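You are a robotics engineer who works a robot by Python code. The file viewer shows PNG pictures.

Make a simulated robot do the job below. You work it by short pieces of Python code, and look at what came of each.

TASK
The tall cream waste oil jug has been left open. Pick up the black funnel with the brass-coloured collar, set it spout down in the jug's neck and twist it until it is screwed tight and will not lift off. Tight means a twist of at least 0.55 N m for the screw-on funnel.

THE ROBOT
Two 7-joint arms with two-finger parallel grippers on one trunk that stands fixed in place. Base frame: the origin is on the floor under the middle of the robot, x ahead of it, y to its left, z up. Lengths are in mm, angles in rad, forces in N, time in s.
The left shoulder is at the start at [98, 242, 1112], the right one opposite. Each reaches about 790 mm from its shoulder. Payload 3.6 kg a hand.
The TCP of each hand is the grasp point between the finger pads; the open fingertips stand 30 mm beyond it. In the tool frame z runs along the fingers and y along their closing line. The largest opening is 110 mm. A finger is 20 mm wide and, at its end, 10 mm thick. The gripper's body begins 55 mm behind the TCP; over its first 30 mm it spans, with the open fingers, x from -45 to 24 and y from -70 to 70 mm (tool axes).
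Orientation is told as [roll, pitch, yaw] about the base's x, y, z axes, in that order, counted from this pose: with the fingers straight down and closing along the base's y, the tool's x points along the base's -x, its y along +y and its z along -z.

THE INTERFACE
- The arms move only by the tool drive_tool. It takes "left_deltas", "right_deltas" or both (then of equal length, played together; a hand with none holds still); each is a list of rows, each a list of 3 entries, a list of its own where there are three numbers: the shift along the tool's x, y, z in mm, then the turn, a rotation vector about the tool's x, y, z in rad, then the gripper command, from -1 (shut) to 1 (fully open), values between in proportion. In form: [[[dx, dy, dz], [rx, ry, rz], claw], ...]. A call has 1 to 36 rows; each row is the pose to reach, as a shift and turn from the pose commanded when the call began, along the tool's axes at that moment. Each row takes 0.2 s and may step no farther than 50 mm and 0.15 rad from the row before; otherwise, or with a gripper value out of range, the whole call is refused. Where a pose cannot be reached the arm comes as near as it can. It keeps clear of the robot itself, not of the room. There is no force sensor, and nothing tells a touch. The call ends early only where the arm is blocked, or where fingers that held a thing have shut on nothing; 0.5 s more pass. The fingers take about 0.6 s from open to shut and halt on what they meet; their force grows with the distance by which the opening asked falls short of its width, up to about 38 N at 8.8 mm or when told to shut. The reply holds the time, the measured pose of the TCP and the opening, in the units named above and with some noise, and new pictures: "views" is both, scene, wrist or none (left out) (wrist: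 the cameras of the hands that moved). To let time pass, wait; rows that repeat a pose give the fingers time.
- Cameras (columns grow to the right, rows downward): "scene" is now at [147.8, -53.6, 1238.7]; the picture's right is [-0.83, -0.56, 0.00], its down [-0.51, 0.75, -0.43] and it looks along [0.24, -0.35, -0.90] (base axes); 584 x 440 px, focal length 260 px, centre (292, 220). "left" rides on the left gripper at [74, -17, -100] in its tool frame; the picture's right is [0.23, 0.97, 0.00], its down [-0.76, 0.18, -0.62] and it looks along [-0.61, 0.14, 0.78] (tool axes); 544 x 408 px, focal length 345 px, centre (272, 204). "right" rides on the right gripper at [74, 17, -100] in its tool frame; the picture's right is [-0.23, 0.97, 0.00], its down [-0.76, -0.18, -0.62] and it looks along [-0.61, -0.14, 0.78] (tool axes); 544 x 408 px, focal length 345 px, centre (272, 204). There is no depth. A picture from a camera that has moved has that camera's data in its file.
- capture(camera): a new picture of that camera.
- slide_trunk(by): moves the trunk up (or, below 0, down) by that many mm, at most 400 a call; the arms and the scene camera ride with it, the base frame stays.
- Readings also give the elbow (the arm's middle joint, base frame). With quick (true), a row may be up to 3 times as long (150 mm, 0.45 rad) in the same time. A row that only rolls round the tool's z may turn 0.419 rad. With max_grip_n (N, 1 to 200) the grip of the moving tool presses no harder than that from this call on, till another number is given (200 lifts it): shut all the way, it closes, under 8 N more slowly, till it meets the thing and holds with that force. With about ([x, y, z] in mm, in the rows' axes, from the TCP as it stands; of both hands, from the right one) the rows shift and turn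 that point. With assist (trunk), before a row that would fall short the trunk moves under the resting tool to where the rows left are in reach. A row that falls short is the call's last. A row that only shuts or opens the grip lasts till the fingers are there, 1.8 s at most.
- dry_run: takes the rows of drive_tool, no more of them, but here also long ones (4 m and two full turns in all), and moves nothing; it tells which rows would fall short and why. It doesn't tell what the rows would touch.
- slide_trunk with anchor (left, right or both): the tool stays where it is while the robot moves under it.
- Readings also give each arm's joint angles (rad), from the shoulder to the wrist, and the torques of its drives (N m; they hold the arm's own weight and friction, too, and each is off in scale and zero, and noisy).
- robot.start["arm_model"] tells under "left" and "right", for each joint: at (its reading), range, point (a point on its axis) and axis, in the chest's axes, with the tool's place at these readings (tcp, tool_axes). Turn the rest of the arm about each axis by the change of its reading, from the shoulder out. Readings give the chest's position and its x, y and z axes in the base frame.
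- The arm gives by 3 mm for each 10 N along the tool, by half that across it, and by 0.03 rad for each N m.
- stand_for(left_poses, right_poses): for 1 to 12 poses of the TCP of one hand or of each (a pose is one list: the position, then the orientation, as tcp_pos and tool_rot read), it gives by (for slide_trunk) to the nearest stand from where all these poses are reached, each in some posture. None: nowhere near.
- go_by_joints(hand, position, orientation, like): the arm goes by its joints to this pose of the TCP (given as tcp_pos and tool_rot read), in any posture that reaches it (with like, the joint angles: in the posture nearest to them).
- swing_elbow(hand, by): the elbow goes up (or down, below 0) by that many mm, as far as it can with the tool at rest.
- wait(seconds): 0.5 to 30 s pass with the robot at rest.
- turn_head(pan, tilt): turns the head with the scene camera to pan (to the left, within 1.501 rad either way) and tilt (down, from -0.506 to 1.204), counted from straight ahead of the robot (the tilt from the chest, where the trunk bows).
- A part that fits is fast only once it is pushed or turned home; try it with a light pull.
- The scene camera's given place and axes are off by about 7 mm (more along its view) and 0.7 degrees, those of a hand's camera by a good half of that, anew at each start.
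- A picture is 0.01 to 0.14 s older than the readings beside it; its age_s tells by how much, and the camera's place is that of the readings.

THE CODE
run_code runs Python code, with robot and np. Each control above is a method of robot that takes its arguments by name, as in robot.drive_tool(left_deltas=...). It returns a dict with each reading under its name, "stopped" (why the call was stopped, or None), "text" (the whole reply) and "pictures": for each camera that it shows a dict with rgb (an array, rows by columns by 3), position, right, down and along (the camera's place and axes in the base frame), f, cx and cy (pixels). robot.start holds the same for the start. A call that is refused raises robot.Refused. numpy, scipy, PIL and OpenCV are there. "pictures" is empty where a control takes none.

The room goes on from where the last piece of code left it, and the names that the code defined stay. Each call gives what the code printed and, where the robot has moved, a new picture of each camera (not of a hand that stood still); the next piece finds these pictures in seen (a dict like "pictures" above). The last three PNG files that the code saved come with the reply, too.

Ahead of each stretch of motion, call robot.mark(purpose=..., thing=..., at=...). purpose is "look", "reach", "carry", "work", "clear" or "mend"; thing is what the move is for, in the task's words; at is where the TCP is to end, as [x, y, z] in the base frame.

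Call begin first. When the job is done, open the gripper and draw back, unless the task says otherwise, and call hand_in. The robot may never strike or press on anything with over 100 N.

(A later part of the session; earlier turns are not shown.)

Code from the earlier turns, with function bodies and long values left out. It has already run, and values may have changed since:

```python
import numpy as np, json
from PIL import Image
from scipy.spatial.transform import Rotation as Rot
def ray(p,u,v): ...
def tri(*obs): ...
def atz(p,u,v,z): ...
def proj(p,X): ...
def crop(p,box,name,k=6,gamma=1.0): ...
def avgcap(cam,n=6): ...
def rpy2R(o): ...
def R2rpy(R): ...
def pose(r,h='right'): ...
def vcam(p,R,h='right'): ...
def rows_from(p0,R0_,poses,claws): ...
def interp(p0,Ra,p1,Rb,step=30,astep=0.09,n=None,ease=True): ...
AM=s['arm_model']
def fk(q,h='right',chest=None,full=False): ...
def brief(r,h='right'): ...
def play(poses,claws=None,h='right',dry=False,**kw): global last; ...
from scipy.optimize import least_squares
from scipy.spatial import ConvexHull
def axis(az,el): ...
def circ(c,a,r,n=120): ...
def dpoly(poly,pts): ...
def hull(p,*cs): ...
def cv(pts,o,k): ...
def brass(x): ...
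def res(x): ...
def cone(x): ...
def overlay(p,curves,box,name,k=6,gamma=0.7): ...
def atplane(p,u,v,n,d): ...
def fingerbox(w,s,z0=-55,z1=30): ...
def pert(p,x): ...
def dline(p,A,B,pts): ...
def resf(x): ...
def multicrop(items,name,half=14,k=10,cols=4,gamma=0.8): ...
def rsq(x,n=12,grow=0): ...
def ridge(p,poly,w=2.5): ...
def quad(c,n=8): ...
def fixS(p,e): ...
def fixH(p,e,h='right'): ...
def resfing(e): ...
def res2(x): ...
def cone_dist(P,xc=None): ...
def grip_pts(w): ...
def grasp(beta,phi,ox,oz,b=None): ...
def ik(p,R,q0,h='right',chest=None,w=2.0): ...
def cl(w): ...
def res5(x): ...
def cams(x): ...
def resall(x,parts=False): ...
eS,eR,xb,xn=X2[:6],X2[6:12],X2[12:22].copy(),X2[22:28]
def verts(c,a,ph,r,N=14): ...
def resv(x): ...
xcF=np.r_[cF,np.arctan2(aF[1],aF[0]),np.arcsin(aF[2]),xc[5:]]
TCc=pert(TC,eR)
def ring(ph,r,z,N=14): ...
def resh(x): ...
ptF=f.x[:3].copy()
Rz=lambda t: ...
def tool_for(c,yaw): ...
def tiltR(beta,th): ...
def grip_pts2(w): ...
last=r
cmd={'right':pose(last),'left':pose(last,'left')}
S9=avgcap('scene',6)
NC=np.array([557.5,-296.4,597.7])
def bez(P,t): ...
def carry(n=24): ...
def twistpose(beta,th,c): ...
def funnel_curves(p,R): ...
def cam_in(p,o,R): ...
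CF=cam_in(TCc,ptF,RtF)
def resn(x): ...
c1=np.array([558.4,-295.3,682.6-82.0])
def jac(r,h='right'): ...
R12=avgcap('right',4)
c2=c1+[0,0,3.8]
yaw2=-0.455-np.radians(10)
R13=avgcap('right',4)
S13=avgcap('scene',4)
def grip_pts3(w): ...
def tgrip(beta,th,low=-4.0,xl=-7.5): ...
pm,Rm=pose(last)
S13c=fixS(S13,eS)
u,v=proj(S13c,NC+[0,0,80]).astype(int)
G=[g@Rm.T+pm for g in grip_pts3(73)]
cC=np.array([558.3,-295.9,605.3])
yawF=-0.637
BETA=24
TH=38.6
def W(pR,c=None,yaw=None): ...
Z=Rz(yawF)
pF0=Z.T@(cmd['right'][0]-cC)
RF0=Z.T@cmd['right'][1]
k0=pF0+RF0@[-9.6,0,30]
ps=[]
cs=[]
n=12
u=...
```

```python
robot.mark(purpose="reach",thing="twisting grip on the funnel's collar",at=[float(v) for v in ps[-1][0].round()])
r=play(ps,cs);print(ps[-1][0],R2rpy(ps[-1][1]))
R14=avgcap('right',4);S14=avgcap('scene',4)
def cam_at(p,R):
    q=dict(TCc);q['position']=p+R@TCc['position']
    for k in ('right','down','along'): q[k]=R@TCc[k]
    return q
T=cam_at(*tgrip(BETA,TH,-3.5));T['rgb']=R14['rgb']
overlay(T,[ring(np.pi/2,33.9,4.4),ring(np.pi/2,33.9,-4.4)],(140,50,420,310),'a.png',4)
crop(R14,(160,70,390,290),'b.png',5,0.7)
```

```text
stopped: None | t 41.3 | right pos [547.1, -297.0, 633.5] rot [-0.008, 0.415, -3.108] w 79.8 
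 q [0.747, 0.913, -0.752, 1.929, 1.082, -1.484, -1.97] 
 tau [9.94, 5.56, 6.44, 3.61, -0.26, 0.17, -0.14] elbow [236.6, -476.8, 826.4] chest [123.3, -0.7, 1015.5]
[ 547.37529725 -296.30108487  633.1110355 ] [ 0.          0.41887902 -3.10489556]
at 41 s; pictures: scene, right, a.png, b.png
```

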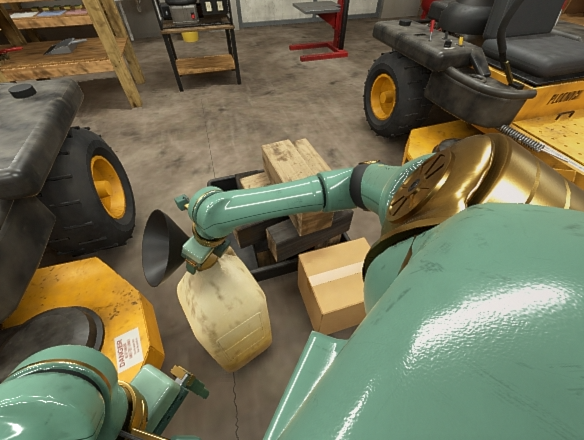

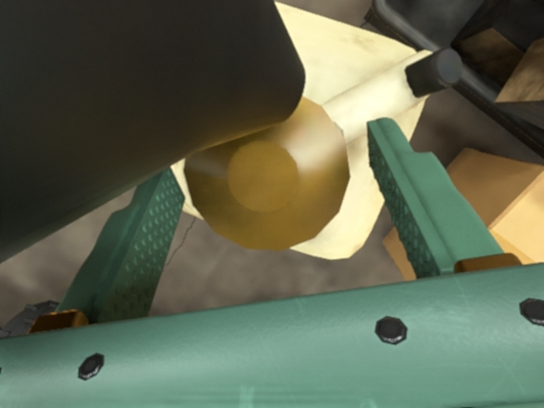

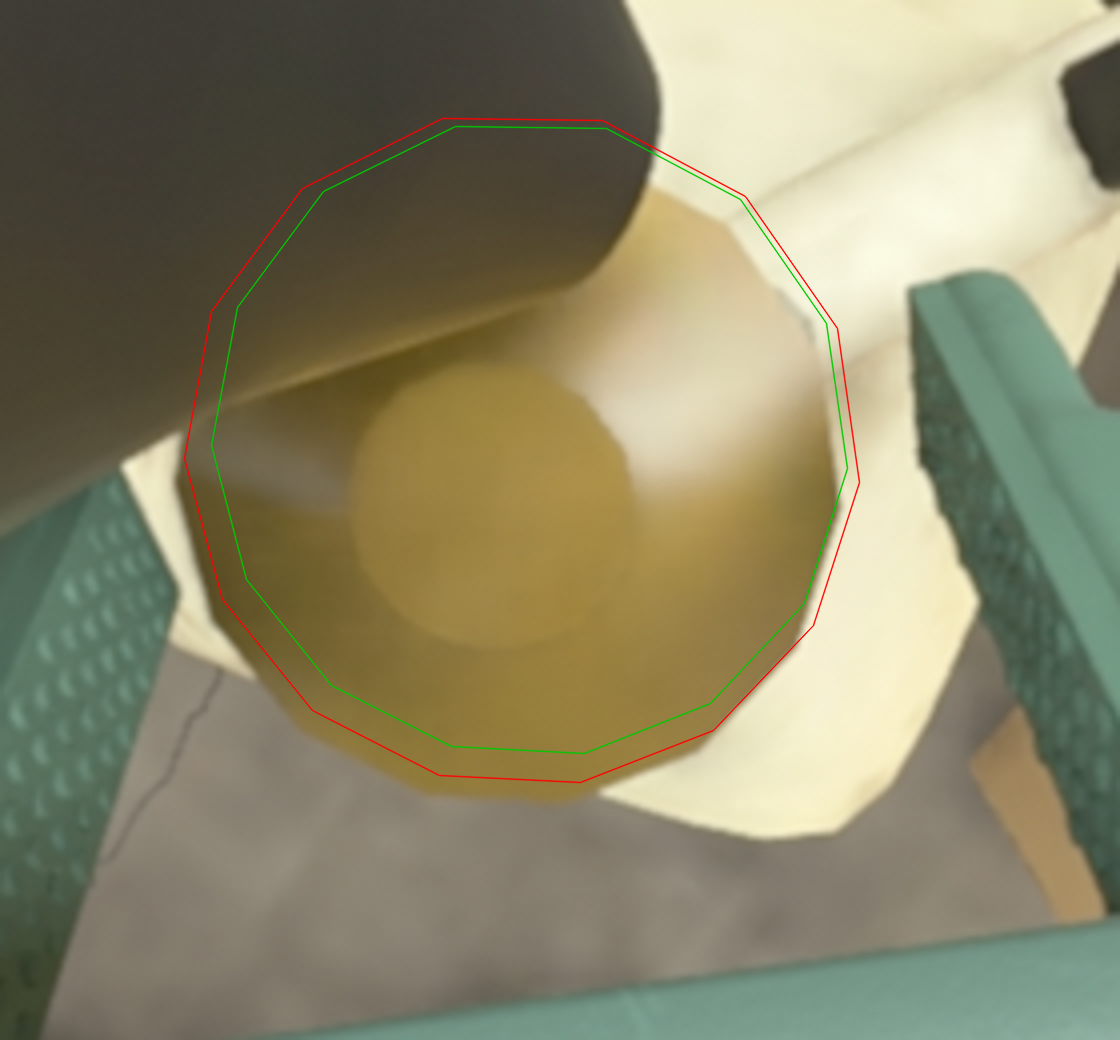

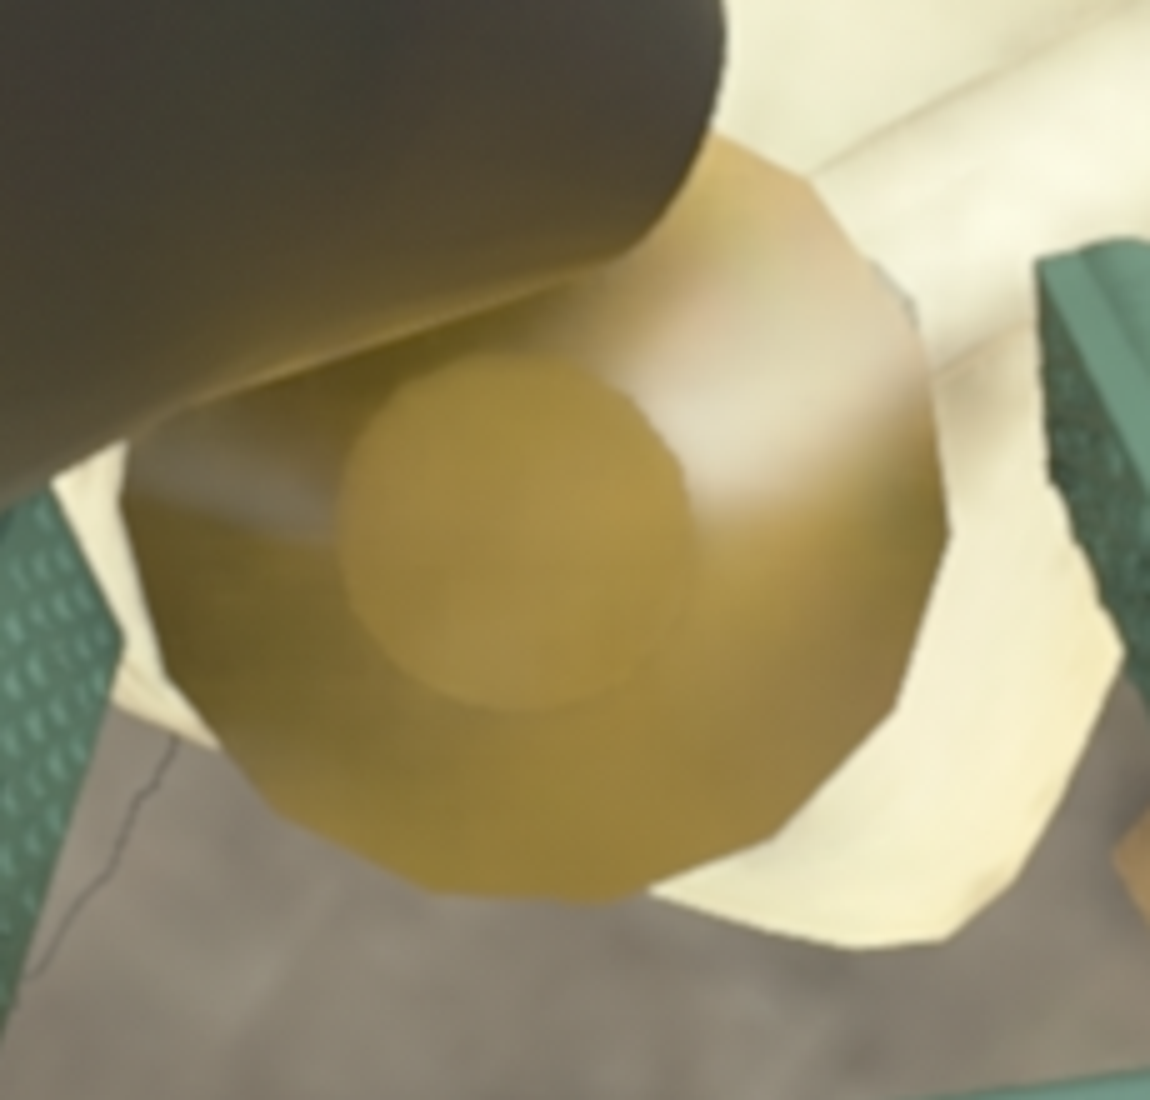

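```python
def fitring(T,pts,verbose=True):
    V=proj(T,ring(np.pi/2,33.9,4.4));idx=[np.linalg.norm(V-q,axis=1).argmin() for q in pts]
    f=least_squares(lambda x:(proj(T,ring(np.pi/2+x[3],33.9,4.4)[idx]+x[:3])-pts).ravel(),np.zeros(4))
    if verbose: print(f.x.round(3),np.abs(f.fun).mean().round(2))
    return f.x
d=fitring(T,cv([(119,497),(162,670),(272,808),(432,892),(612,905),(772,838),(895,712),(950,538),(806,180)],(160,70),5))
print('world offset',Rz(yawF)@d[:3],'-> commanded-frame centre',cC+Rz(yawF)@d[:3])
print(last['text'])
```

```text
[-2.908  0.194 -0.68  -0.005] 0.47
world offset [-2.22208528  1.88576022 -0.68033179] -> commanded-frame centre [ 556.07791472 -294.01423978  604.61966821]
clock: 41.3
left_tcp_pos: [353.6, -16.8, 715.1]
left_tool_rot: [-0.006, 0.125, 0.001]
left_width: 110.0
left_joint angles: [2.084, 0.031, -2.068, 2.046, 1.95, -1.18, 2.25]
left_joint torques: [13.04, 1.38, 6.36, -0.1, 0.11, 0.17, 0.0]
left_elbow: [450.9, 226.0, 1050.8]
right_tcp_pos: [547.1, -297.0, 633.5]
right_tool_rot: [-0.008, 0.415, -3.108]
right_width: 79.8
right_joint angles: [0.747, 0.913, -0.752, 1.929, 1.082, -1.484, -1.97]
right_joint torques: [9.94, 5.56, 6.44, 3.61, -0.26, 0.17, -0.14]
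right_elbow: [236.6, -476.8, 826.4]
right joints allow a turn about the tool's z of: [5.236, -1.047]
trunk travel left (down, up): [-130.0, 633.0]
chest position: [123.3, -0.7, 1015.5]
chest axes: [[0.9403, 0.0001, -0.3404], [0.0, 1.0, 0.0002], [0.3404, -0.0002, 0.9403]]
head pan, tilt: [-1.098, 0.85]
at 41 s; pictures: none, as the robot has not moved
```

```python
cC=np.array([556.2,-294.2,604.6]);yawF=-0.642;GR=tgrip(BETA,TH,-4.0)
P1=W(GR)
robot.mark(purpose="reach",thing="twisting grip on the funnel's collar",at=[float(v) for v in P1[0].round()])
r=play([P1]*3,[cl(74),cl(67),-1])
R15=avgcap('right',4);S15=avgcap('scene',4)
T=cam_at(*GR);T['rgb']=R15['rgb']
overlay(T,[ring(np.pi/2,33.9,4.4)],(140,50,420,310),'a.png',4)
```

```text
stopped: None | t 43.0 | right pos [546.4, -295.1, 633.1] rot [-0.005, 0.417, -3.111] w 65.6 
 q [0.742, 0.909, -0.754, 1.934, 1.072, -1.485, -1.958] 
 tau [9.26, 6.4, 6.02, 2.31, -0.48, -0.16, -0.1] elbow [242.7, -476.9, 827.5] chest [123.1, -0.5, 1015.6]
at 43 s; pictures: scene, right, a.png
```

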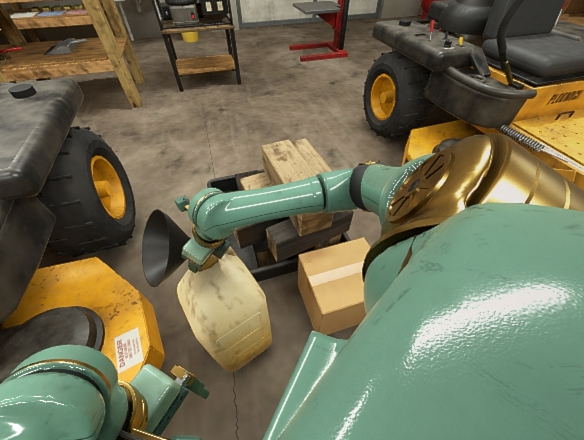

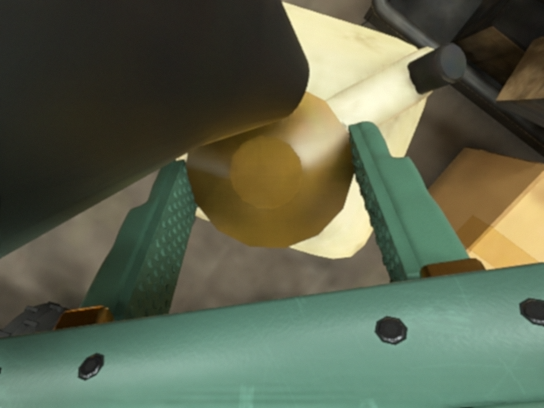

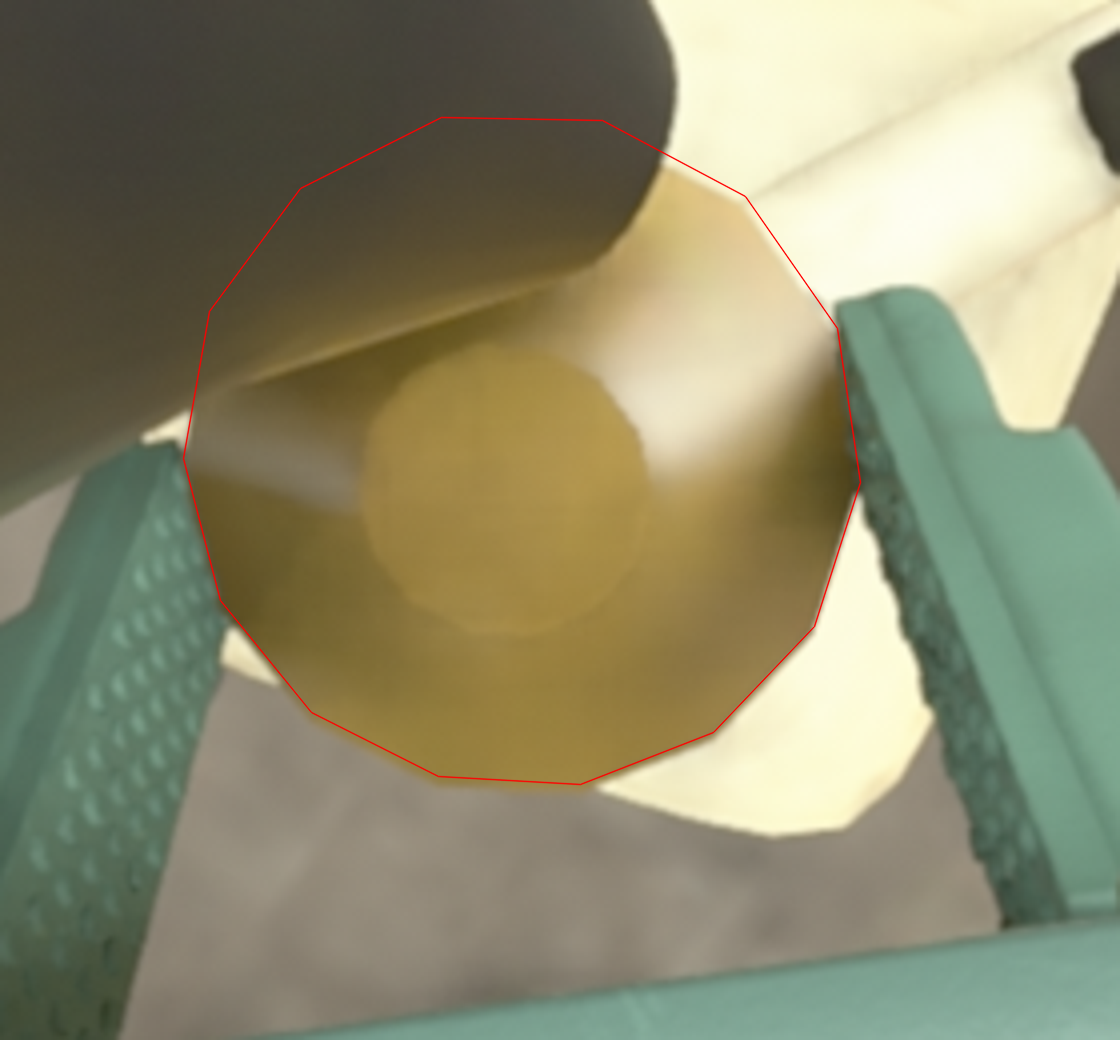

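```python
tw=0.0;dz=0.0;LOG=[]
def twist(by,ddz=0.0,n=None):
    global tw,dz
    n=n or max(1,int(np.ceil(abs(by)/8)))
    ps=[W(GR,cC+[0,0,dz+ddz*i/n],yawF-np.radians(tw+by*i/n)) for i in range(1,n+1)]
    r=play(ps,views='both');tw+=by;dz+=ddz
    pm,Rm=pose(r);err=Rot.from_matrix(Rm@ps[-1][1].T).as_rotvec()
    print(f'  >> twist {tw} dz {dz} pos err',(pm-ps[-1][0]).round(1),'rot err',err.round(3))
    LOG.append((tw,r));return r
robot.mark(purpose="work",thing="twist the funnel tight in the jug's neck",at=[float(v) for v in W(GR,yaw=yawF-np.radians(96))[0].round()])
for i in range(4):
    r=twist(24,-1.5 if i==0 else -0.15)
    if r['stopped'] or abs(r['right_joint torques'][6]+0.1)>0.3: break
def strip(items,name):
    a=[np.array(Image.fromarray(r['pictures']['right']['rgb']).crop((150,40,410,300))) for t,r in items]
    b=[np.array(Image.fromarray(r['pictures']['scene']['rgb']).crop((110,160,330,380)).resize((260,260),Image.BICUBIC)) for t,r in items]
    Image.fromarray(np.vstack([np.hstack(a),np.hstack(b)])).save(name)
strip(LOG,'a.png')
```

```text
stopped: None | t 44.0 | right pos [546.4, -291.8, 634.1] rot [-0.005, 0.414, 2.757] w 65.6 
 q [0.752, 0.794, -0.749, 1.93, 1.025, -1.784, -1.426] 
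 tau [10.41, 4.12, 6.08, 3.39, -0.4, 0.05, -0.04] elbow [252.7, -450.0, 803.0] chest [123.1, -0.6, 1015.6]
  >> twist 24.0 dz -1.5 pos err [ 0.3 -1.7  3.7] rot err [0.006 0.003 0.005]
stopped: None | t 44.9 | right pos [550.0, -288.4, 632.5] rot [-0.004, 0.414, 2.343] w 65.6 
 q [0.777, 0.644, -0.714, 1.855, 1.07, -2.11, -0.935] 
 tau [9.82, 3.99, 4.76, 3.07, -0.34, -0.41, 0.04] elbow [270.9, -412.5, 781.1] chest [123.5, -0.4, 1015.5]
  >> twist 48.0 dz -1.65 pos err [ 1.4 -2.1  2.2] rot err [0.006 0.001 0.009]
stopped: None | t 45.9 | right pos [552.8, -284.6, 632.6] rot [-0.004, 0.416, 1.918] w 65.6 
 q [0.787, 0.463, -0.604, 1.717, 1.148, -2.44, -0.476] 
 tau [11.01, 3.01, 4.23, 4.47, -0.59, -0.45, -0.05] elbow [285.8, -366.7, 761.5] chest [123.2, 0.7, 1016.8]
  >> twist 72.0 dz -1.7999999999999998 pos err [ 0.3 -0.7  2.5] rot err [ 0.004 -0.002  0.003]
stopped: None | t 46.9 | right pos [557.7, -284.2, 632.4] rot [-0.006, 0.417, 1.495] w 65.6 
 q [0.803, 0.267, -0.426, 1.553, 1.218, -2.758, -0.026] 
 tau [11.0, -0.2, 1.68, 4.1, 0.01, 0.12, -0.07] elbow [297.5, -313.1, 746.8] chest [122.9, 0.7, 1017.0]
  >> twist 96.0 dz -1.9499999999999997 pos err [ 0.7 -0.9  2.4] rot err [ 0.001 -0.006 -0.   ]
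at 47 s; pictures: scene, right, a.png
```

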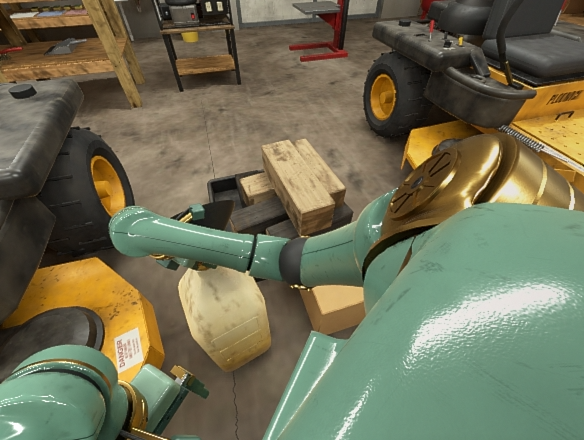

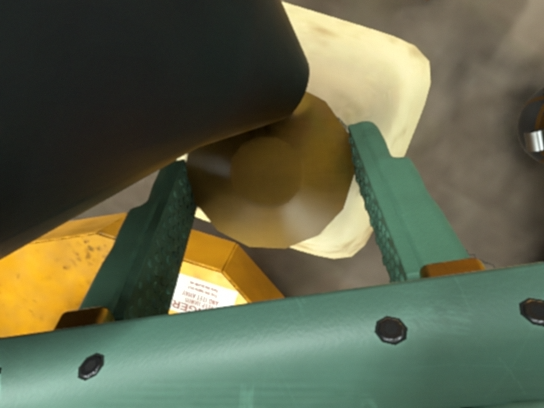

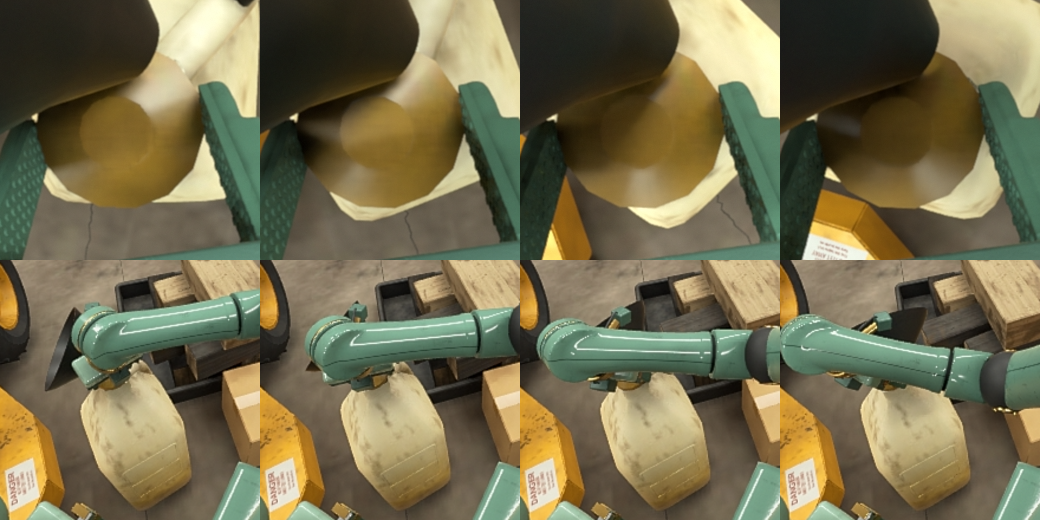

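```python
def arm_clear(q,twd):
    P,R_,pts,axs=fk(q,full=True);Z=Rz(yawF-np.radians(twd))
    L=np.vstack([pts[3]+np.linspace(0,1,5)[:,None]*(pts[4]-pts[3]),pts[4]+np.linspace(0,1,20)[:,None]*(pts[5]-pts[4])])
    return cone_dist((L-cC)@Z,xcF).min()-40,pts[3],pts[5]
def ik_el(p,R,q0,ez):
    rg=np.array(AM['right']['range']);q0=np.clip(np.array(q0,float),rg[:,0]+1e-3,rg[:,1]-1e-3)
    def rs(q):
        P,Rr,pts,_=fk(q,full=True);return np.r_[P-p,200*Rot.from_matrix(R.T@Rr).as_rotvec(),0.5*(q-q0),0.1*(pts[3,2]-ez)]
    f=least_squares(rs,q0,bounds=(rg[:,0],rg[:,1]));return f.x,np.linalg.norm(f.fun[:6])
for ez in (750,850,920):
    q=last['right_joint angles'];print('elbow z',ez)
    for t in range(96,385,24):
        q,e=ik_el(*W(GR,cC,yawF-np.radians(t)),q,ez);c,el,wr=arm_clear(q,t);print(t,q.round(2),round(e,1),'clear',round(c),el.round(),wr.round())
```

```text
elbow z 750
96 [ 0.8   0.27 -0.43  1.55  1.22 -2.75 -0.02] 0.0 clear 89 [ 299. -313.  750.] [ 563. -206.  805.]
120 [ 0.84 -0.02 -0.06  1.37  0.91 -2.86  0.12] 0.0 clear 86 [ 314. -234.  750.] [ 598. -217.  805.]
144 [ 0.95 -0.13  0.2   1.21  0.73 -2.86  0.37] 0.2 clear 76 [ 340. -205.  771.] [ 626. -240.  805.]
168 [ 1.05 -0.17  0.43  1.1   0.65 -2.86  0.68] 0.5 clear 55 [ 362. -199.  792.] [ 641. -273.  805.]
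192 [ 1.12 -0.18  0.63  1.07  0.64 -2.86  1.01] 0.7 clear 30 [ 374. -202.  805.] [ 642. -310.  805.]
216 [ 1.14 -0.19  0.78  1.12  0.67 -2.86  1.33] 0.7 clear 17 [ 376. -202.  807.] [ 629. -344.  805.]
240 [ 1.11 -0.21  0.86  1.25  0.77 -2.86  1.66] 0.8 clear 19 [ 369. -198.  800.] [ 602. -369.  805.]
264 [ 1.   -0.21  0.81  1.41  0.99 -2.86  2.08] 0.6 clear 25 [ 346. -198.  777.] [ 568. -381.  805.]
288 [ 0.85 -0.19  0.7   1.59  1.08 -2.68  2.41] 0.0 clear 42 [ 311. -200.  750.] [ 532. -379.  805.]
312 [ 0.81 -0.32  0.78  1.75  0.78 -2.4   2.48] 0.0 clear 66 [ 297. -163.  750.] [ 499. -362.  805.]
336 [ 0.73 -0.4   0.73  1.87  0.56 -2.13  2.7 ] 0.0 clear 90 [ 272. -137.  746.] [ 477. -333.  805.]
360 [ 0.61 -0.4   0.59  1.92  0.4  -1.89  3.  ] 14.2 clear 97 [ 242. -134.  734.] [ 465. -306.  799.]
384 [ 0.58 -0.4   0.65  1.88  0.34 -1.61  3.  ] 75.7 clear 106 [ 232. -135.  730.] [ 454. -317.  771.]
elbow z 850
96 [ 1.24  0.63 -1.23  1.55  1.6  -2.26  0.15] 0.0 clear 80 [ 355. -403.  850.] [ 563. -206.  805.]
120 [ 1.26  0.57 -1.18  1.37  1.78 -2.36  0.51] 0.0 clear 59 [ 368. -386.  850.] [ 598. -217.  805.]
144 [ 1.27  0.53 -1.1   1.21  1.91 -2.41  0.84] 0.0 clear 44 [ 374. -376.  850.] [ 626. -240.  805.]
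168 [ 1.26  0.52 -1.02  1.1   1.99 -2.4   1.13] 0.0 clear 41 [ 375. -375.  850.] [ 642. -273.  805.]
192 [ 1.24  0.56 -0.95  1.07  2.05 -2.32  1.4 ] 0.0 clear 48 [ 367. -386.  850.] [ 643. -310.  805.]
216 [ 1.19  0.64 -0.92  1.12  2.07 -2.14  1.67] 0.0 clear 62 [ 351. -409.  850.] [ 629. -344.  805.]
240 [ 1.12  0.75 -0.89  1.25  2.05 -1.91  1.94] 0.0 clear 82 [ 325. -437.  850.] [ 603. -369.  805.]
264 [ 1.02  0.86 -0.84  1.41  1.95 -1.65  2.24] 0.0 clear 95 [ 294. -462.  850.] [ 568. -382.  805.]
288 [ 0.9   0.94 -0.78  1.59  1.77 -1.42  2.63] 0.0 clear 95 [ 264. -480.  850.] [ 532. -379.  805.]
312 [ 0.97  1.06 -1.    1.7   1.61 -1.08  3.  ] 12.8 clear 102 [ 255. -501.  879.] [ 503. -375.  800.]
336 [ 2.06  0.91 -2.57  1.67  2.07 -0.26  3.  ] 46.1 clear 111 [ 346. -478. 1016.] [ 504. -381.  793.]
360 [ 2.    0.91 -2.57  1.64  2.34 -0.12  3.  ] 86.4 clear 112 [ 346. -478. 1003.] [ 496. -390.  772.]
384 [ 1.91  0.82 -2.57  2.05  2.86  1.2   2.14] 73.1 clear 148 [ 366. -458.  986.] [ 398. -279.  760.]
elbow z 920
96 [ 1.58  0.66 -1.75  1.55  1.7  -1.89  0.12] 0.0 clear 88 [ 390. -408.  920.] [ 563. -206.  805.]
120 [ 1.6   0.6  -1.74  1.37  1.9  -1.94  0.4 ] 0.0 clear 78 [ 399. -393.  920.] [ 598. -217.  805.]
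144 [ 1.6   0.57 -1.72  1.21  2.07 -1.95  0.66] 0.0 clear 72 [ 404. -386.  920.] [ 626. -240.  805.]
168 [ 1.6   0.58 -1.71  1.1   2.21 -1.91  0.91] 0.0 clear 71 [ 402. -388.  920.] [ 642. -273.  805.]
192 [ 1.58  0.63 -1.68  1.07  2.3  -1.83  1.16] 0.0 clear 76 [ 394. -402.  920.] [ 643. -310.  805.]
216 [ 1.56  0.73 -1.65  1.12  2.33 -1.69  1.44] 0.0 clear 84 [ 377. -427.  920.] [ 629. -344.  805.]
240 [ 1.51  0.85 -1.59  1.25  2.28 -1.5   1.73] 0.0 clear 94 [ 351. -455.  920.] [ 603. -369.  805.]
264 [ 1.45  0.96 -1.54  1.41  2.15 -1.27  2.08] 0.0 clear 95 [ 321. -481.  920.] [ 568. -382.  805.]
288 [ 1.37  1.06 -1.48  1.59  1.91 -1.05  2.53] 0.0 clear 95 [ 294. -499.  920.] [ 532. -379.  805.]
312 [ 1.86  1.04 -2.2   1.72  1.74 -0.57  3.  ] 6.9 clear 99 [ 318. -498.  984.] [ 504. -369.  804.]
336 [ 2.06  0.91 -2.57  1.67  2.07 -0.26  3.  ] 46.1 clear 111 [ 346. -478. 1016.] [ 504. -381.  793.]
360 [ 2.    0.91 -2.57  1.64  2.34 -0.12  3.  ] 86.4 clear 112 [ 346. -478. 1003.] [ 496. -390.  773.]
384 [ 1.91  0.82 -2.57  2.06  2.86  1.2   2.14] 73.1 clear 148 [ 366. -458.  986.] [ 398. -279.  761.]
at 47 s; pictures: none, as the robot has not moved
```

```python
robot.mark(purpose="work",thing="twist the funnel tight in the jug's neck",at=[float(v) for v in W(GR,yaw=yawF-np.radians(192))[0].round()])
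r=robot.swing_elbow(hand='right',by=150);last=r;brief(r)
if not r['stopped']:
  for i in range(4):
    r=twist(24,0)
    if r['stopped'] or abs(r['right_joint torques'][6]+0.1)>0.3 or arm_clear(r['right_joint angles'],tw)[0]<35: break
  strip(LOG[4:],'a.png')
```

```text
stopped: None | t 48.7 | right pos [557.8, -284.3, 632.3] rot [-0.006, 0.417, 1.494] w 65.6 
 q [1.47, 0.668, -1.573, 1.557, 1.669, -2.025, 0.143] 
 tau [14.35, 1.18, 6.29, 1.44, -0.15, 0.01, -0.15] elbow [376.3, -410.3, 895.1] chest [122.0, -0.9, 1016.3]
stopped: None | t 49.7 | right pos [561.3, -285.5, 631.3] rot [-0.003, 0.414, 1.076] w 65.6 
 q [1.499, 0.613, -1.573, 1.384, 1.859, -2.061, 0.447] 
 tau [14.87, 2.45, 6.03, 1.27, -0.24, -0.09, -0.1] elbow [390.6, -398.3, 900.2] chest [122.1, -1.0, 1016.4]
  >> twist 120.0 dz -1.9499999999999997 pos err [-0.1 -0.9  1.3] rot err [ 0.003 -0.005 -0.002]
stopped: None | t 50.7 | right pos [565.7, -289.4, 632.7] rot [-0.003, 0.418, 0.657] w 65.5 
 q [1.524, 0.585, -1.576, 1.22, 2.025, -2.054, 0.71] 
 tau [16.17, -0.96, 7.04, 1.34, 0.48, 0.0, -0.29] elbow [394.6, -390.4, 905.2] chest [122.2, -1.4, 1016.4]
  >> twist 144.0 dz -1.9499999999999997 pos err [ 0.9 -1.9  2.7] rot err [-0.002 -0.002 -0.002]
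stopped: None | t 51.7 | right pos [568.1, -291.9, 631.9] rot [-0.004, 0.42, 0.239] w 65.6 
 q [1.531, 0.586, -1.571, 1.103, 2.161, -2.009, 0.96] 
 tau [16.78, 2.31, 6.4, 0.22, 0.21, -0.31, -0.07] elbow [395.8, -389.4, 903.5] chest [122.3, -1.0, 1016.4]
  >> twist 168.0 dz -1.9499999999999997 pos err [ 1.3 -0.3  1.9] rot err [-0.004  0.    -0.001]
stopped: None | t 52.8 | right pos [567.0, -297.9, 631.8] rot [-0.005, 0.422, -0.183] w 65.5 
 q [1.524, 0.639, -1.555, 1.068, 2.257, -1.918, 1.218] 
 tau [16.77, 0.01, 6.59, 0.99, 0.48, 0.1, -0.17] elbow [390.4, -403.5, 904.9] chest [122.1, -1.4, 1016.4]
  >> twist 192.0 dz -1.9499999999999997 pos err [ 0.  -1.8  1.8] rot err [-0.004  0.004 -0.003]
at 53 s; pictures: scene, right, a.png
```

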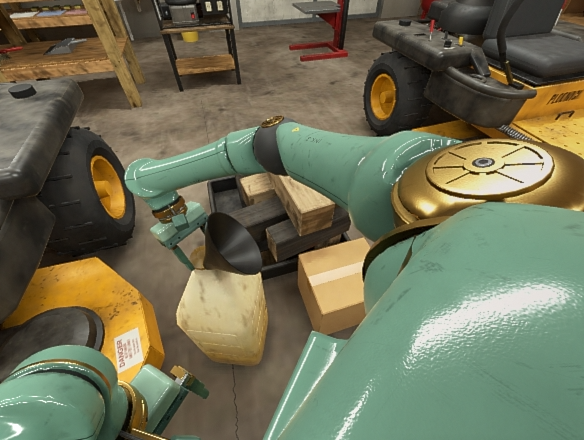

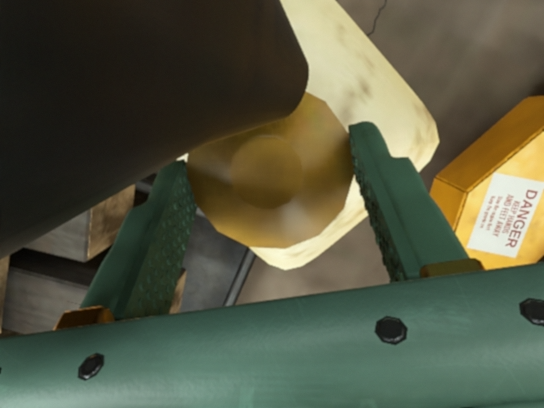

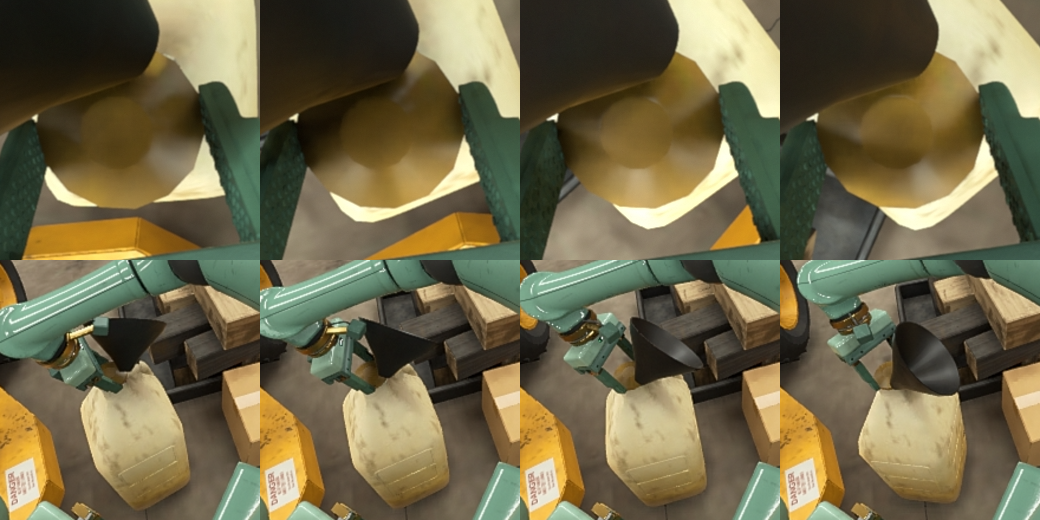

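```python
S16=avgcap('scene',8);R16=avgcap('right',4);L16=avgcap('left',4)
ims=[S15['rgb']]+[LOG[i][1]['pictures']['scene']['rgb'] for i in (5,6)]+[S16['rgb']]
Image.fromarray(np.vstack([np.hstack([np.array(Image.fromarray(i.astype(np.uint8)).crop((165,245,285,385)).resize((600,700),Image.BICUBIC)) for i in ims[k:k+2]]) for k in (0,2)])).save('a.png')
crop(L16,(0,0,544,408),'b.png',2)
print('neck base',atplane(CF,185+380/6,175+562/6,[1,0,0],-28),atplane(CF,185+880/6,175+485/6,[1,0,0],-28))
print('neck base R10',atplane(CF,230+380/8,205+725/8,[1,0,0],-28),atplane(CF,230+860/8,205+635/8,[1,0,0],-27))
crop(S9,(165,230,285,385),'c.png',6)
```

```text
neck base [-28.   20.1 -44.3] [-28.  -19.2 -44.1]
neck base R10 [ -28.    19.6 -122.5] [ -27.   -21.1 -118.4]
at 53 s; pictures: a.png, b.png, c.png
```

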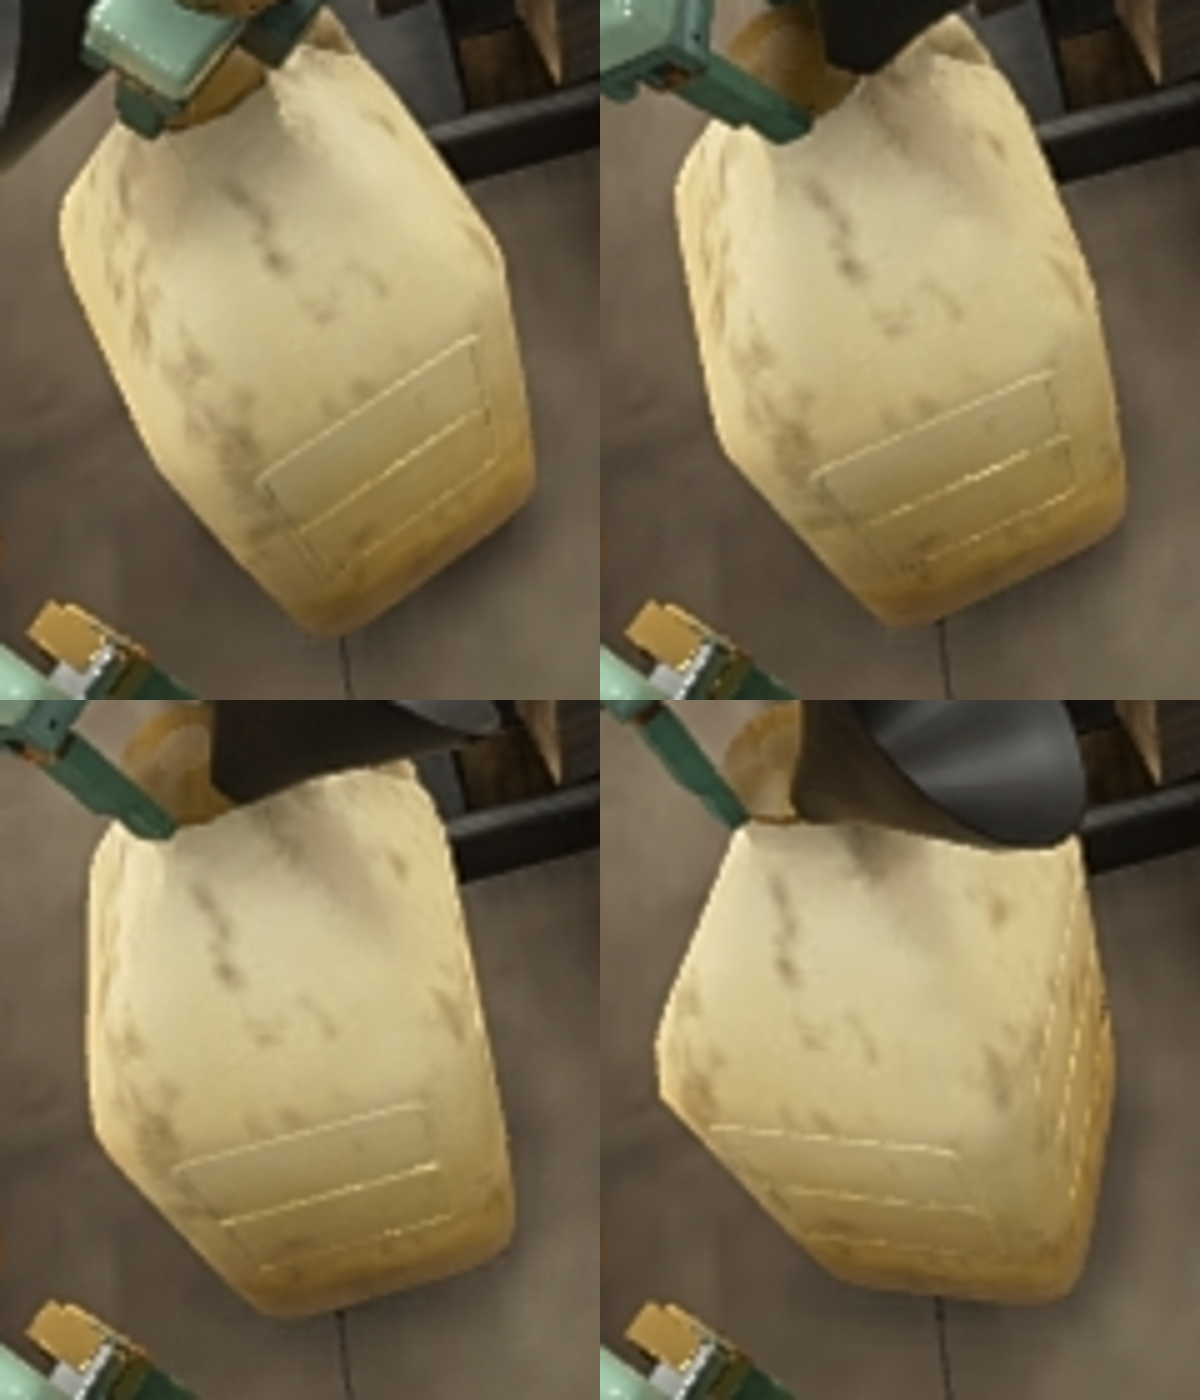

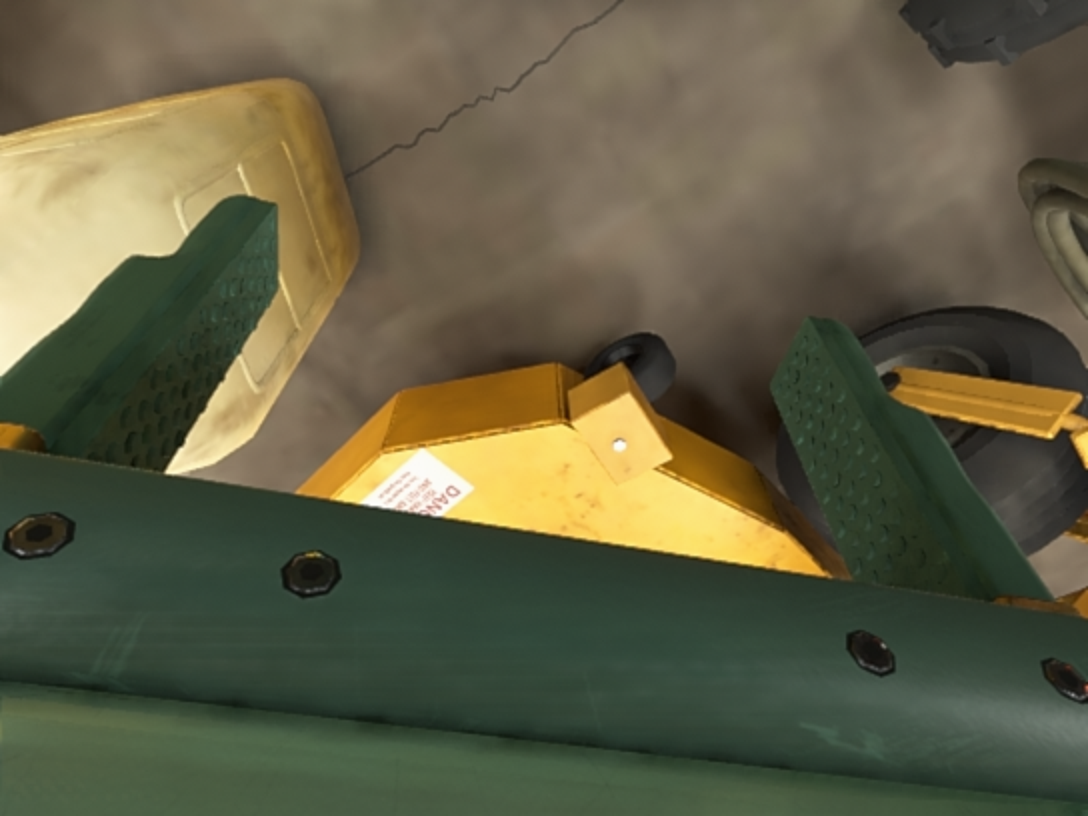

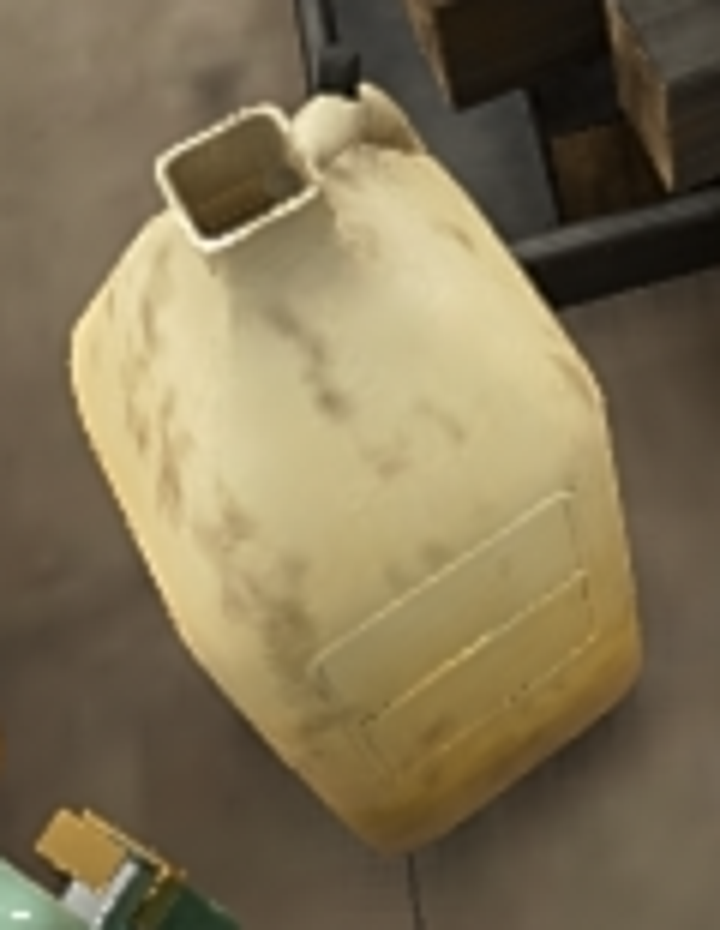

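```python
def jugyaw(S,a,b,o,k):
    Sc=fixS(S,eS);A=atz(Sc,*cv(a,o,k),300);B=atz(Sc,*cv(b,o,k),300);d=A-B
    return round(np.degrees(np.arctan2(d[1],d[0]))-90,1),((A+B)/2).round()
print('start',jugyaw(S9,(320,657),(560,492),(165,230),6))
print('grip',jugyaw(S15,(265,475),(468,337),(165,245),5))
print('144',jugyaw(LOG[5][1]['pictures']['scene'],(220,468),(445,373),(165,245),5))
print('168',jugyaw(LOG[6][1]['pictures']['scene'],(182,465),(418,403),(165,245),5))
print('192',jugyaw(S16,(115,427),(350,452),(165,245),5))
# shoulder: body corners from above
R15c=fixH(R15,eR);S9c=fixS(S9,eS)
print('shoulder corner',tri((R15c,346,256),(S9c,165+600/6,230+400/6)))
print('label top',atplane(S9c,165+440/6,230+573/6,[np.cos(-.46),np.sin(-.46),0],NC[:2]@[np.cos(-.46),np.sin(-.46)]-110))
def leftpose(direction,tilt,zc=579,oz=10,camup=True,c=None):
    R=tiltR(90-tilt,direction+180)
    if not camup: R=R@Rz(np.pi)
    c=cC if c is None else c
    return np.array([c[0],c[1],zc])-R@[0,0,oz],R
for dr in (112,133,154):
  for tilt in (0,10,20):
    for cu in (True,False):
        p,R=leftpose(dr,tilt,camup=cu)
        print(dr,tilt,cu,robot.stand_for(left_poses=[[float(v) for v in np.r_[p,R2rpy(R)]]])['text'])
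```

```text
start (np.float64(-25.8), array([ 489., -269.,  300.]))
grip (np.float64(-26.2), array([ 488., -268.,  300.]))
144 (np.float64(-38.8), array([ 502., -250.,  300.]))
168 (np.float64(-47.5), array([ 516., -233.,  300.]))
192 (np.float64(-68.2), array([ 552., -210.,  300.]))
shoulder corner (array([ 429.3, -337. ,  425.5]), [7.3, 7.3])
label top [ 459.2 -247.   392.5]
solution.py:74: UserWarning: Gimbal lock detected. Setting third angle to zero since it is not possible to uniquely determine all angles.
112 0 True by: None
112 0 False by: None
112 10 True by: None
112 10 False by: None
112 20 True by: None
112 20 False by: None
133 0 True by: -100.0
133 0 False by: -100.0
133 10 True by: -100.0
133 10 False by: -100.0
133 20 True by: -100.0
133 20 False by: -100.0
154 0 True by: None
154 0 False by: None
154 10 True by: None
154 10 False by: None
154 20 True by: None
154 20 False by: None
at 53 s; pictures: scene
```

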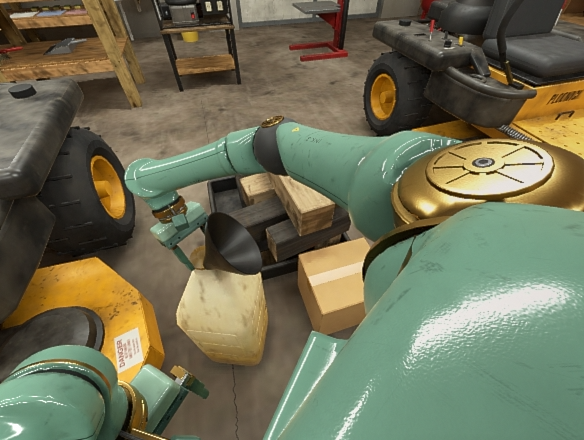

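```python
import warnings;warnings.filterwarnings('ignore')
def chest_at(z):
    zs=[1117.2,1015.8,916.4];xs=[78.9,122.6,170.9];pt=np.arcsin([0.2181,0.3399,0.4752])
    x=np.polyval(np.polyfit(zs,xs,2),z);a=np.polyval(np.polyfit(zs,pt,2),z)
    return {'chest position':[x,0.5,z],'chest axes':[[np.cos(a),0,-np.sin(a)],[0,1,0],[np.sin(a),0,np.cos(a)]]}
rng=np.random.default_rng(0);rgL=np.array(AM['left']['range'])
for z in (916,887):
  ch=chest_at(z)
  for tilt in (0,12):
    for dr in (112,120,133,142,154):
        p,R=leftpose(dr,tilt,oz=12)
        sols=[ik(p,R,q0,'left',ch,w=0.05) for q0 in ([1.4,-0.3,-1.6,0.8,1,-0.5,1],[1.4,-0.3,-1.6,0.8,-1,0.5,-1],[1.4,-0.3,-1.6,0.8,-1,-0.5,1],[1.4,-0.3,-1.6,0.8,1,0.5,-1])]
        q,e=min(sols,key=lambda a:a[1]);pts=fk(q,'left',ch,True)[2]
        print(z,tilt,dr,q.round(2),round(e,1),pts[3].round(),pts[5].round())
```

```text
916 0 112 [ 0.8  -0.4  -0.74  0.94  1.95 -0.44  1.31] 0.0 [292. 102. 647.] [ 481. -107.  579.]
916 0 120 [ 1.18 -0.24 -1.57  0.98 -1.46 -0.46 -0.7 ] 0.0 [376. 141. 677.] [ 455. -119.  579.]
916 0 133 [ 1.   -0.31 -1.4   0.97 -1.3  -0.6  -1.03] 0.0 [333. 119. 658.] [ 419. -146.  579.]
916 0 142 [ 0.94 -0.4  -1.36  0.89 -1.26 -0.76 -1.06] 0.0 [312.  95. 660.] [ 397. -170.  579.]
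916 0 154 [ 1.03 -0.4  -1.57  0.94 -0.84 -1.11 -1.04] 21.0 [329.  94. 670.] [ 377. -180.  588.]
916 12 112 [ 1.23 -0.18 -1.47  1.11 -0.34 -0.16 -1.97] 0.0 [392. 157. 685.] [ 482. -111.  621.]
916 12 120 [ 1.34 -0.21 -1.69  1.14 -0.56 -0.48 -1.35] 0.0 [409. 150. 704.] [ 458. -123.  621.]
916 12 133 [ 1.41 -0.31 -1.87  1.13 -0.33 -0.91 -1.1 ] 0.0 [411. 121. 723.] [ 422. -150.  621.]
916 12 142 [ 1.41 -0.4  -1.94  1.06 -0.18 -1.14 -1.  ] 0.0 [401.  96. 729.] [ 401. -172.  621.]
916 12 154 [ 1.09 -0.4  -1.57  1.04 -0.47 -1.16 -1.26] 15.2 [344.  94. 679.] [ 381. -188.  624.]
887 0 112 [ 0.9  -0.28 -0.98  1.14  1.78 -0.22  1.62] 0.0 [321. 133. 608.] [ 481. -107.  579.]
887 0 120 [ 1.12 -0.2  -1.4   1.17 -1.24 -0.33 -1.19] 0.0 [371. 153. 628.] [ 455. -119.  579.]
887 0 133 [ 0.74 -0.39 -0.99  1.15  1.51  0.25  1.47] 0.0 [273. 102. 606.] [ 418. -146.  579.]
887 0 142 [ 0.9  -0.37 -1.28  1.08 -1.19 -0.72 -1.32] 0.0 [310. 104. 617.] [ 397. -170.  579.]
887 0 154 [ 1.08 -0.4  -1.57  1.04 -0.77 -1.19 -1.12] 13.6 [343.  94. 640.] [ 377. -188.  583.]
887 12 112 [ 1.39 -0.14 -1.59  1.27 -0.3  -0.33 -1.77] 0.0 [431. 169. 675.] [ 482. -111.  621.]
887 12 120 [ 1.42 -0.18 -1.69  1.3  -0.35 -0.6  -1.48] 0.0 [433. 159. 682.] [ 458. -123.  621.]
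887 12 133 [ 1.46 -0.28 -1.81  1.28 -0.23 -0.99 -1.22] 0.0 [431. 130. 694.] [ 422. -150.  621.]
887 12 142 [ 1.45 -0.36 -1.85  1.21 -0.12 -1.22 -1.11] 0.0 [420. 106. 697.] [ 401. -172.  621.]
887 12 154 [ 1.15 -0.4  -1.57  1.15 -0.38 -1.27 -1.3 ] 10.6 [361.  94. 651.] [ 381. -194.  622.]
at 53 s; pictures: none, as the robot has not moved
```

```python
def arm_clear(q,twd,ch=None):
    P,R_,pts,axs=fk(q,'right',ch,full=True);Z=Rz(yawF-np.radians(twd))
    L=np.vstack([pts[3]+np.linspace(0,1,5)[:,None]*(pts[4]-pts[3]),pts[4]+np.linspace(0,1,20)[:,None]*(pts[5]-pts[4])])
    return cone_dist((L-cC)@Z,xcF).min()-40,pts[3],pts[5]
q=last['right_joint angles']
for z in np.linspace(1016,887,7):
    ch=chest_at(z);q,e=ik(*cmd['right'],q,'right',ch);c,el,wr=arm_clear(q,tw,ch);print(round(z),q.round(2),round(e,1),round(c),el.round())
TLc=pert(vcam(np.zeros(3),np.eye(3),'left'),np.zeros(6));print(TLc['position'])
def left_pts(w):
    P,Bd,_,Wr=grip_pts3(w)
    Cm=np.array([TLc['position']+x*TLc['right']+y*TLc['down']+z*TLc['along'] for x in (-15,0,15) for y in (-15,0,15) for z in (8,-10,-30)])
    return P,Bd,Cm,Wr
from scipy.spatial import cKDTree
for twd in (192,215,235):
  for dr in (112,125,140):
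    p,R=leftpose(dr,0,573,12);G=[g@R.T+p for g in left_pts(80 if dr==112 else 56)];Z=Rz(yawF-np.radians(twd))
    pr,Rr=W(GR,cC,yawF-np.radians(twd));tree=cKDTree(np.vstack(grip_pts3(66))@Rr.T+pr)
    print(twd,dr,'bowl',[round(cone_dist((g-cC)@Z,xcF).min()) for g in G],'right hand',[round(tree.query(g)[0].min()) for g in G])
```

```text
1016 [ 1.52  0.63 -1.55  1.06  2.25 -1.91  1.21] 0.0 70 [ 389. -402.  906.]
994 [ 1.58  0.7  -1.56  1.19  2.28 -1.94  1.29] 0.0 69 [ 391. -419.  896.]
973 [ 1.65  0.76 -1.56  1.3   2.32 -1.97  1.36] 0.0 67 [ 395. -434.  886.]
952 [ 1.72  0.81 -1.56  1.4   2.36 -2.01  1.43] 0.0 66 [ 398. -446.  875.]
930 [ 1.79  0.85 -1.56  1.49  2.41 -2.04  1.49] 0.0 64 [ 401. -457.  864.]
908 [ 1.87  0.9  -1.57  1.57  2.46 -2.08  1.56] 0.0 63 [ 405. -466.  853.]
887 [ 1.95  0.94 -1.57  1.64  2.51 -2.12  1.62] 0.0 62 [ 409. -475.  842.]
[  73.79926307  -16.9        -100.77384964]
192 112 bowl [22, 33, 71, 63] right hand [20, 28, 59, 61]
192 125 bowl [21, 24, 58, 54] right hand [17, 32, 66, 65]
192 140 bowl [22, 12, 40, 37] right hand [18, 39, 76, 72]
215 112 bowl [22, 16, 46, 43] right hand [17, 36, 73, 69]
215 125 bowl [22, 7, 29, 28] right hand [17, 43, 82, 77]
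215 140 bowl [20, 4, 7, 10] right hand [17, 53, 92, 87]
235 112 bowl [20, 5, 19, 19] right hand [17, 47, 87, 81]
235 125 bowl [20, 3, -1, 5] right hand [17, 57, 95, 91]
235 140 bowl [21, 2, -22, -8] right hand [17, 49, 98, 82]
at 53 s; pictures: none, as the robot has not moved
```

```python
robot.mark(purpose="mend",thing="jug's neck, to turn the jug back and hold it",at=[float(v) for v in leftpose(112,0,573,12)[0].round()])
r=robot.slide_trunk(by=-125,anchor='right');last=r;print(r['text'])
print('old cmd',cmd['right'][0],R2rpy(cmd['right'][1]))
cmd['left']=pose(last,'left')
S17=avgcap('scene',6);crop(S17,(100,150,340,420),'a.png',4)
```

```text
clock: 55.4
left_tcp_pos: [353.1, -15.6, 586.4]
left_tool_rot: [-0.002, 0.144, 0.002]
left_width: 110.0
left_joint angles: [2.351, -0.098, -2.121, 2.175, 1.866, -1.023, 2.431]
left_joint torques: [11.59, 2.16, 5.43, 0.1, 0.09, 0.18, -0.02]
left_elbow: [505.2, 185.6, 945.9]
right_tcp_pos: [567.4, -297.5, 631.9]
right_tool_rot: [-0.004, 0.421, -0.181]
right_width: 65.5
right_joint angles: [1.937, 0.927, -1.578, 1.627, 2.51, -2.114, 1.613]
right_joint torques: [15.08, 0.53, 7.85, 0.72, 0.6, 0.3, -0.09]
right_elbow: [406.3, -474.0, 850.3]
trunk travel left (down, up): [-5.0, 758.0]
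chest position: [185.0, -0.6, 892.1]
chest axes: [[0.8606, 0.0001, -0.5094], [0.0001, 1.0, 0.0004], [0.5094, -0.0003, 0.8606]]
head pan, tilt: [-1.098, 0.85]
old cmd [ 566.95983217 -296.13287631  629.9610355 ] [ 0.          0.41887902 -0.17774242]
at 55 s; pictures: scene, left, a.png
```

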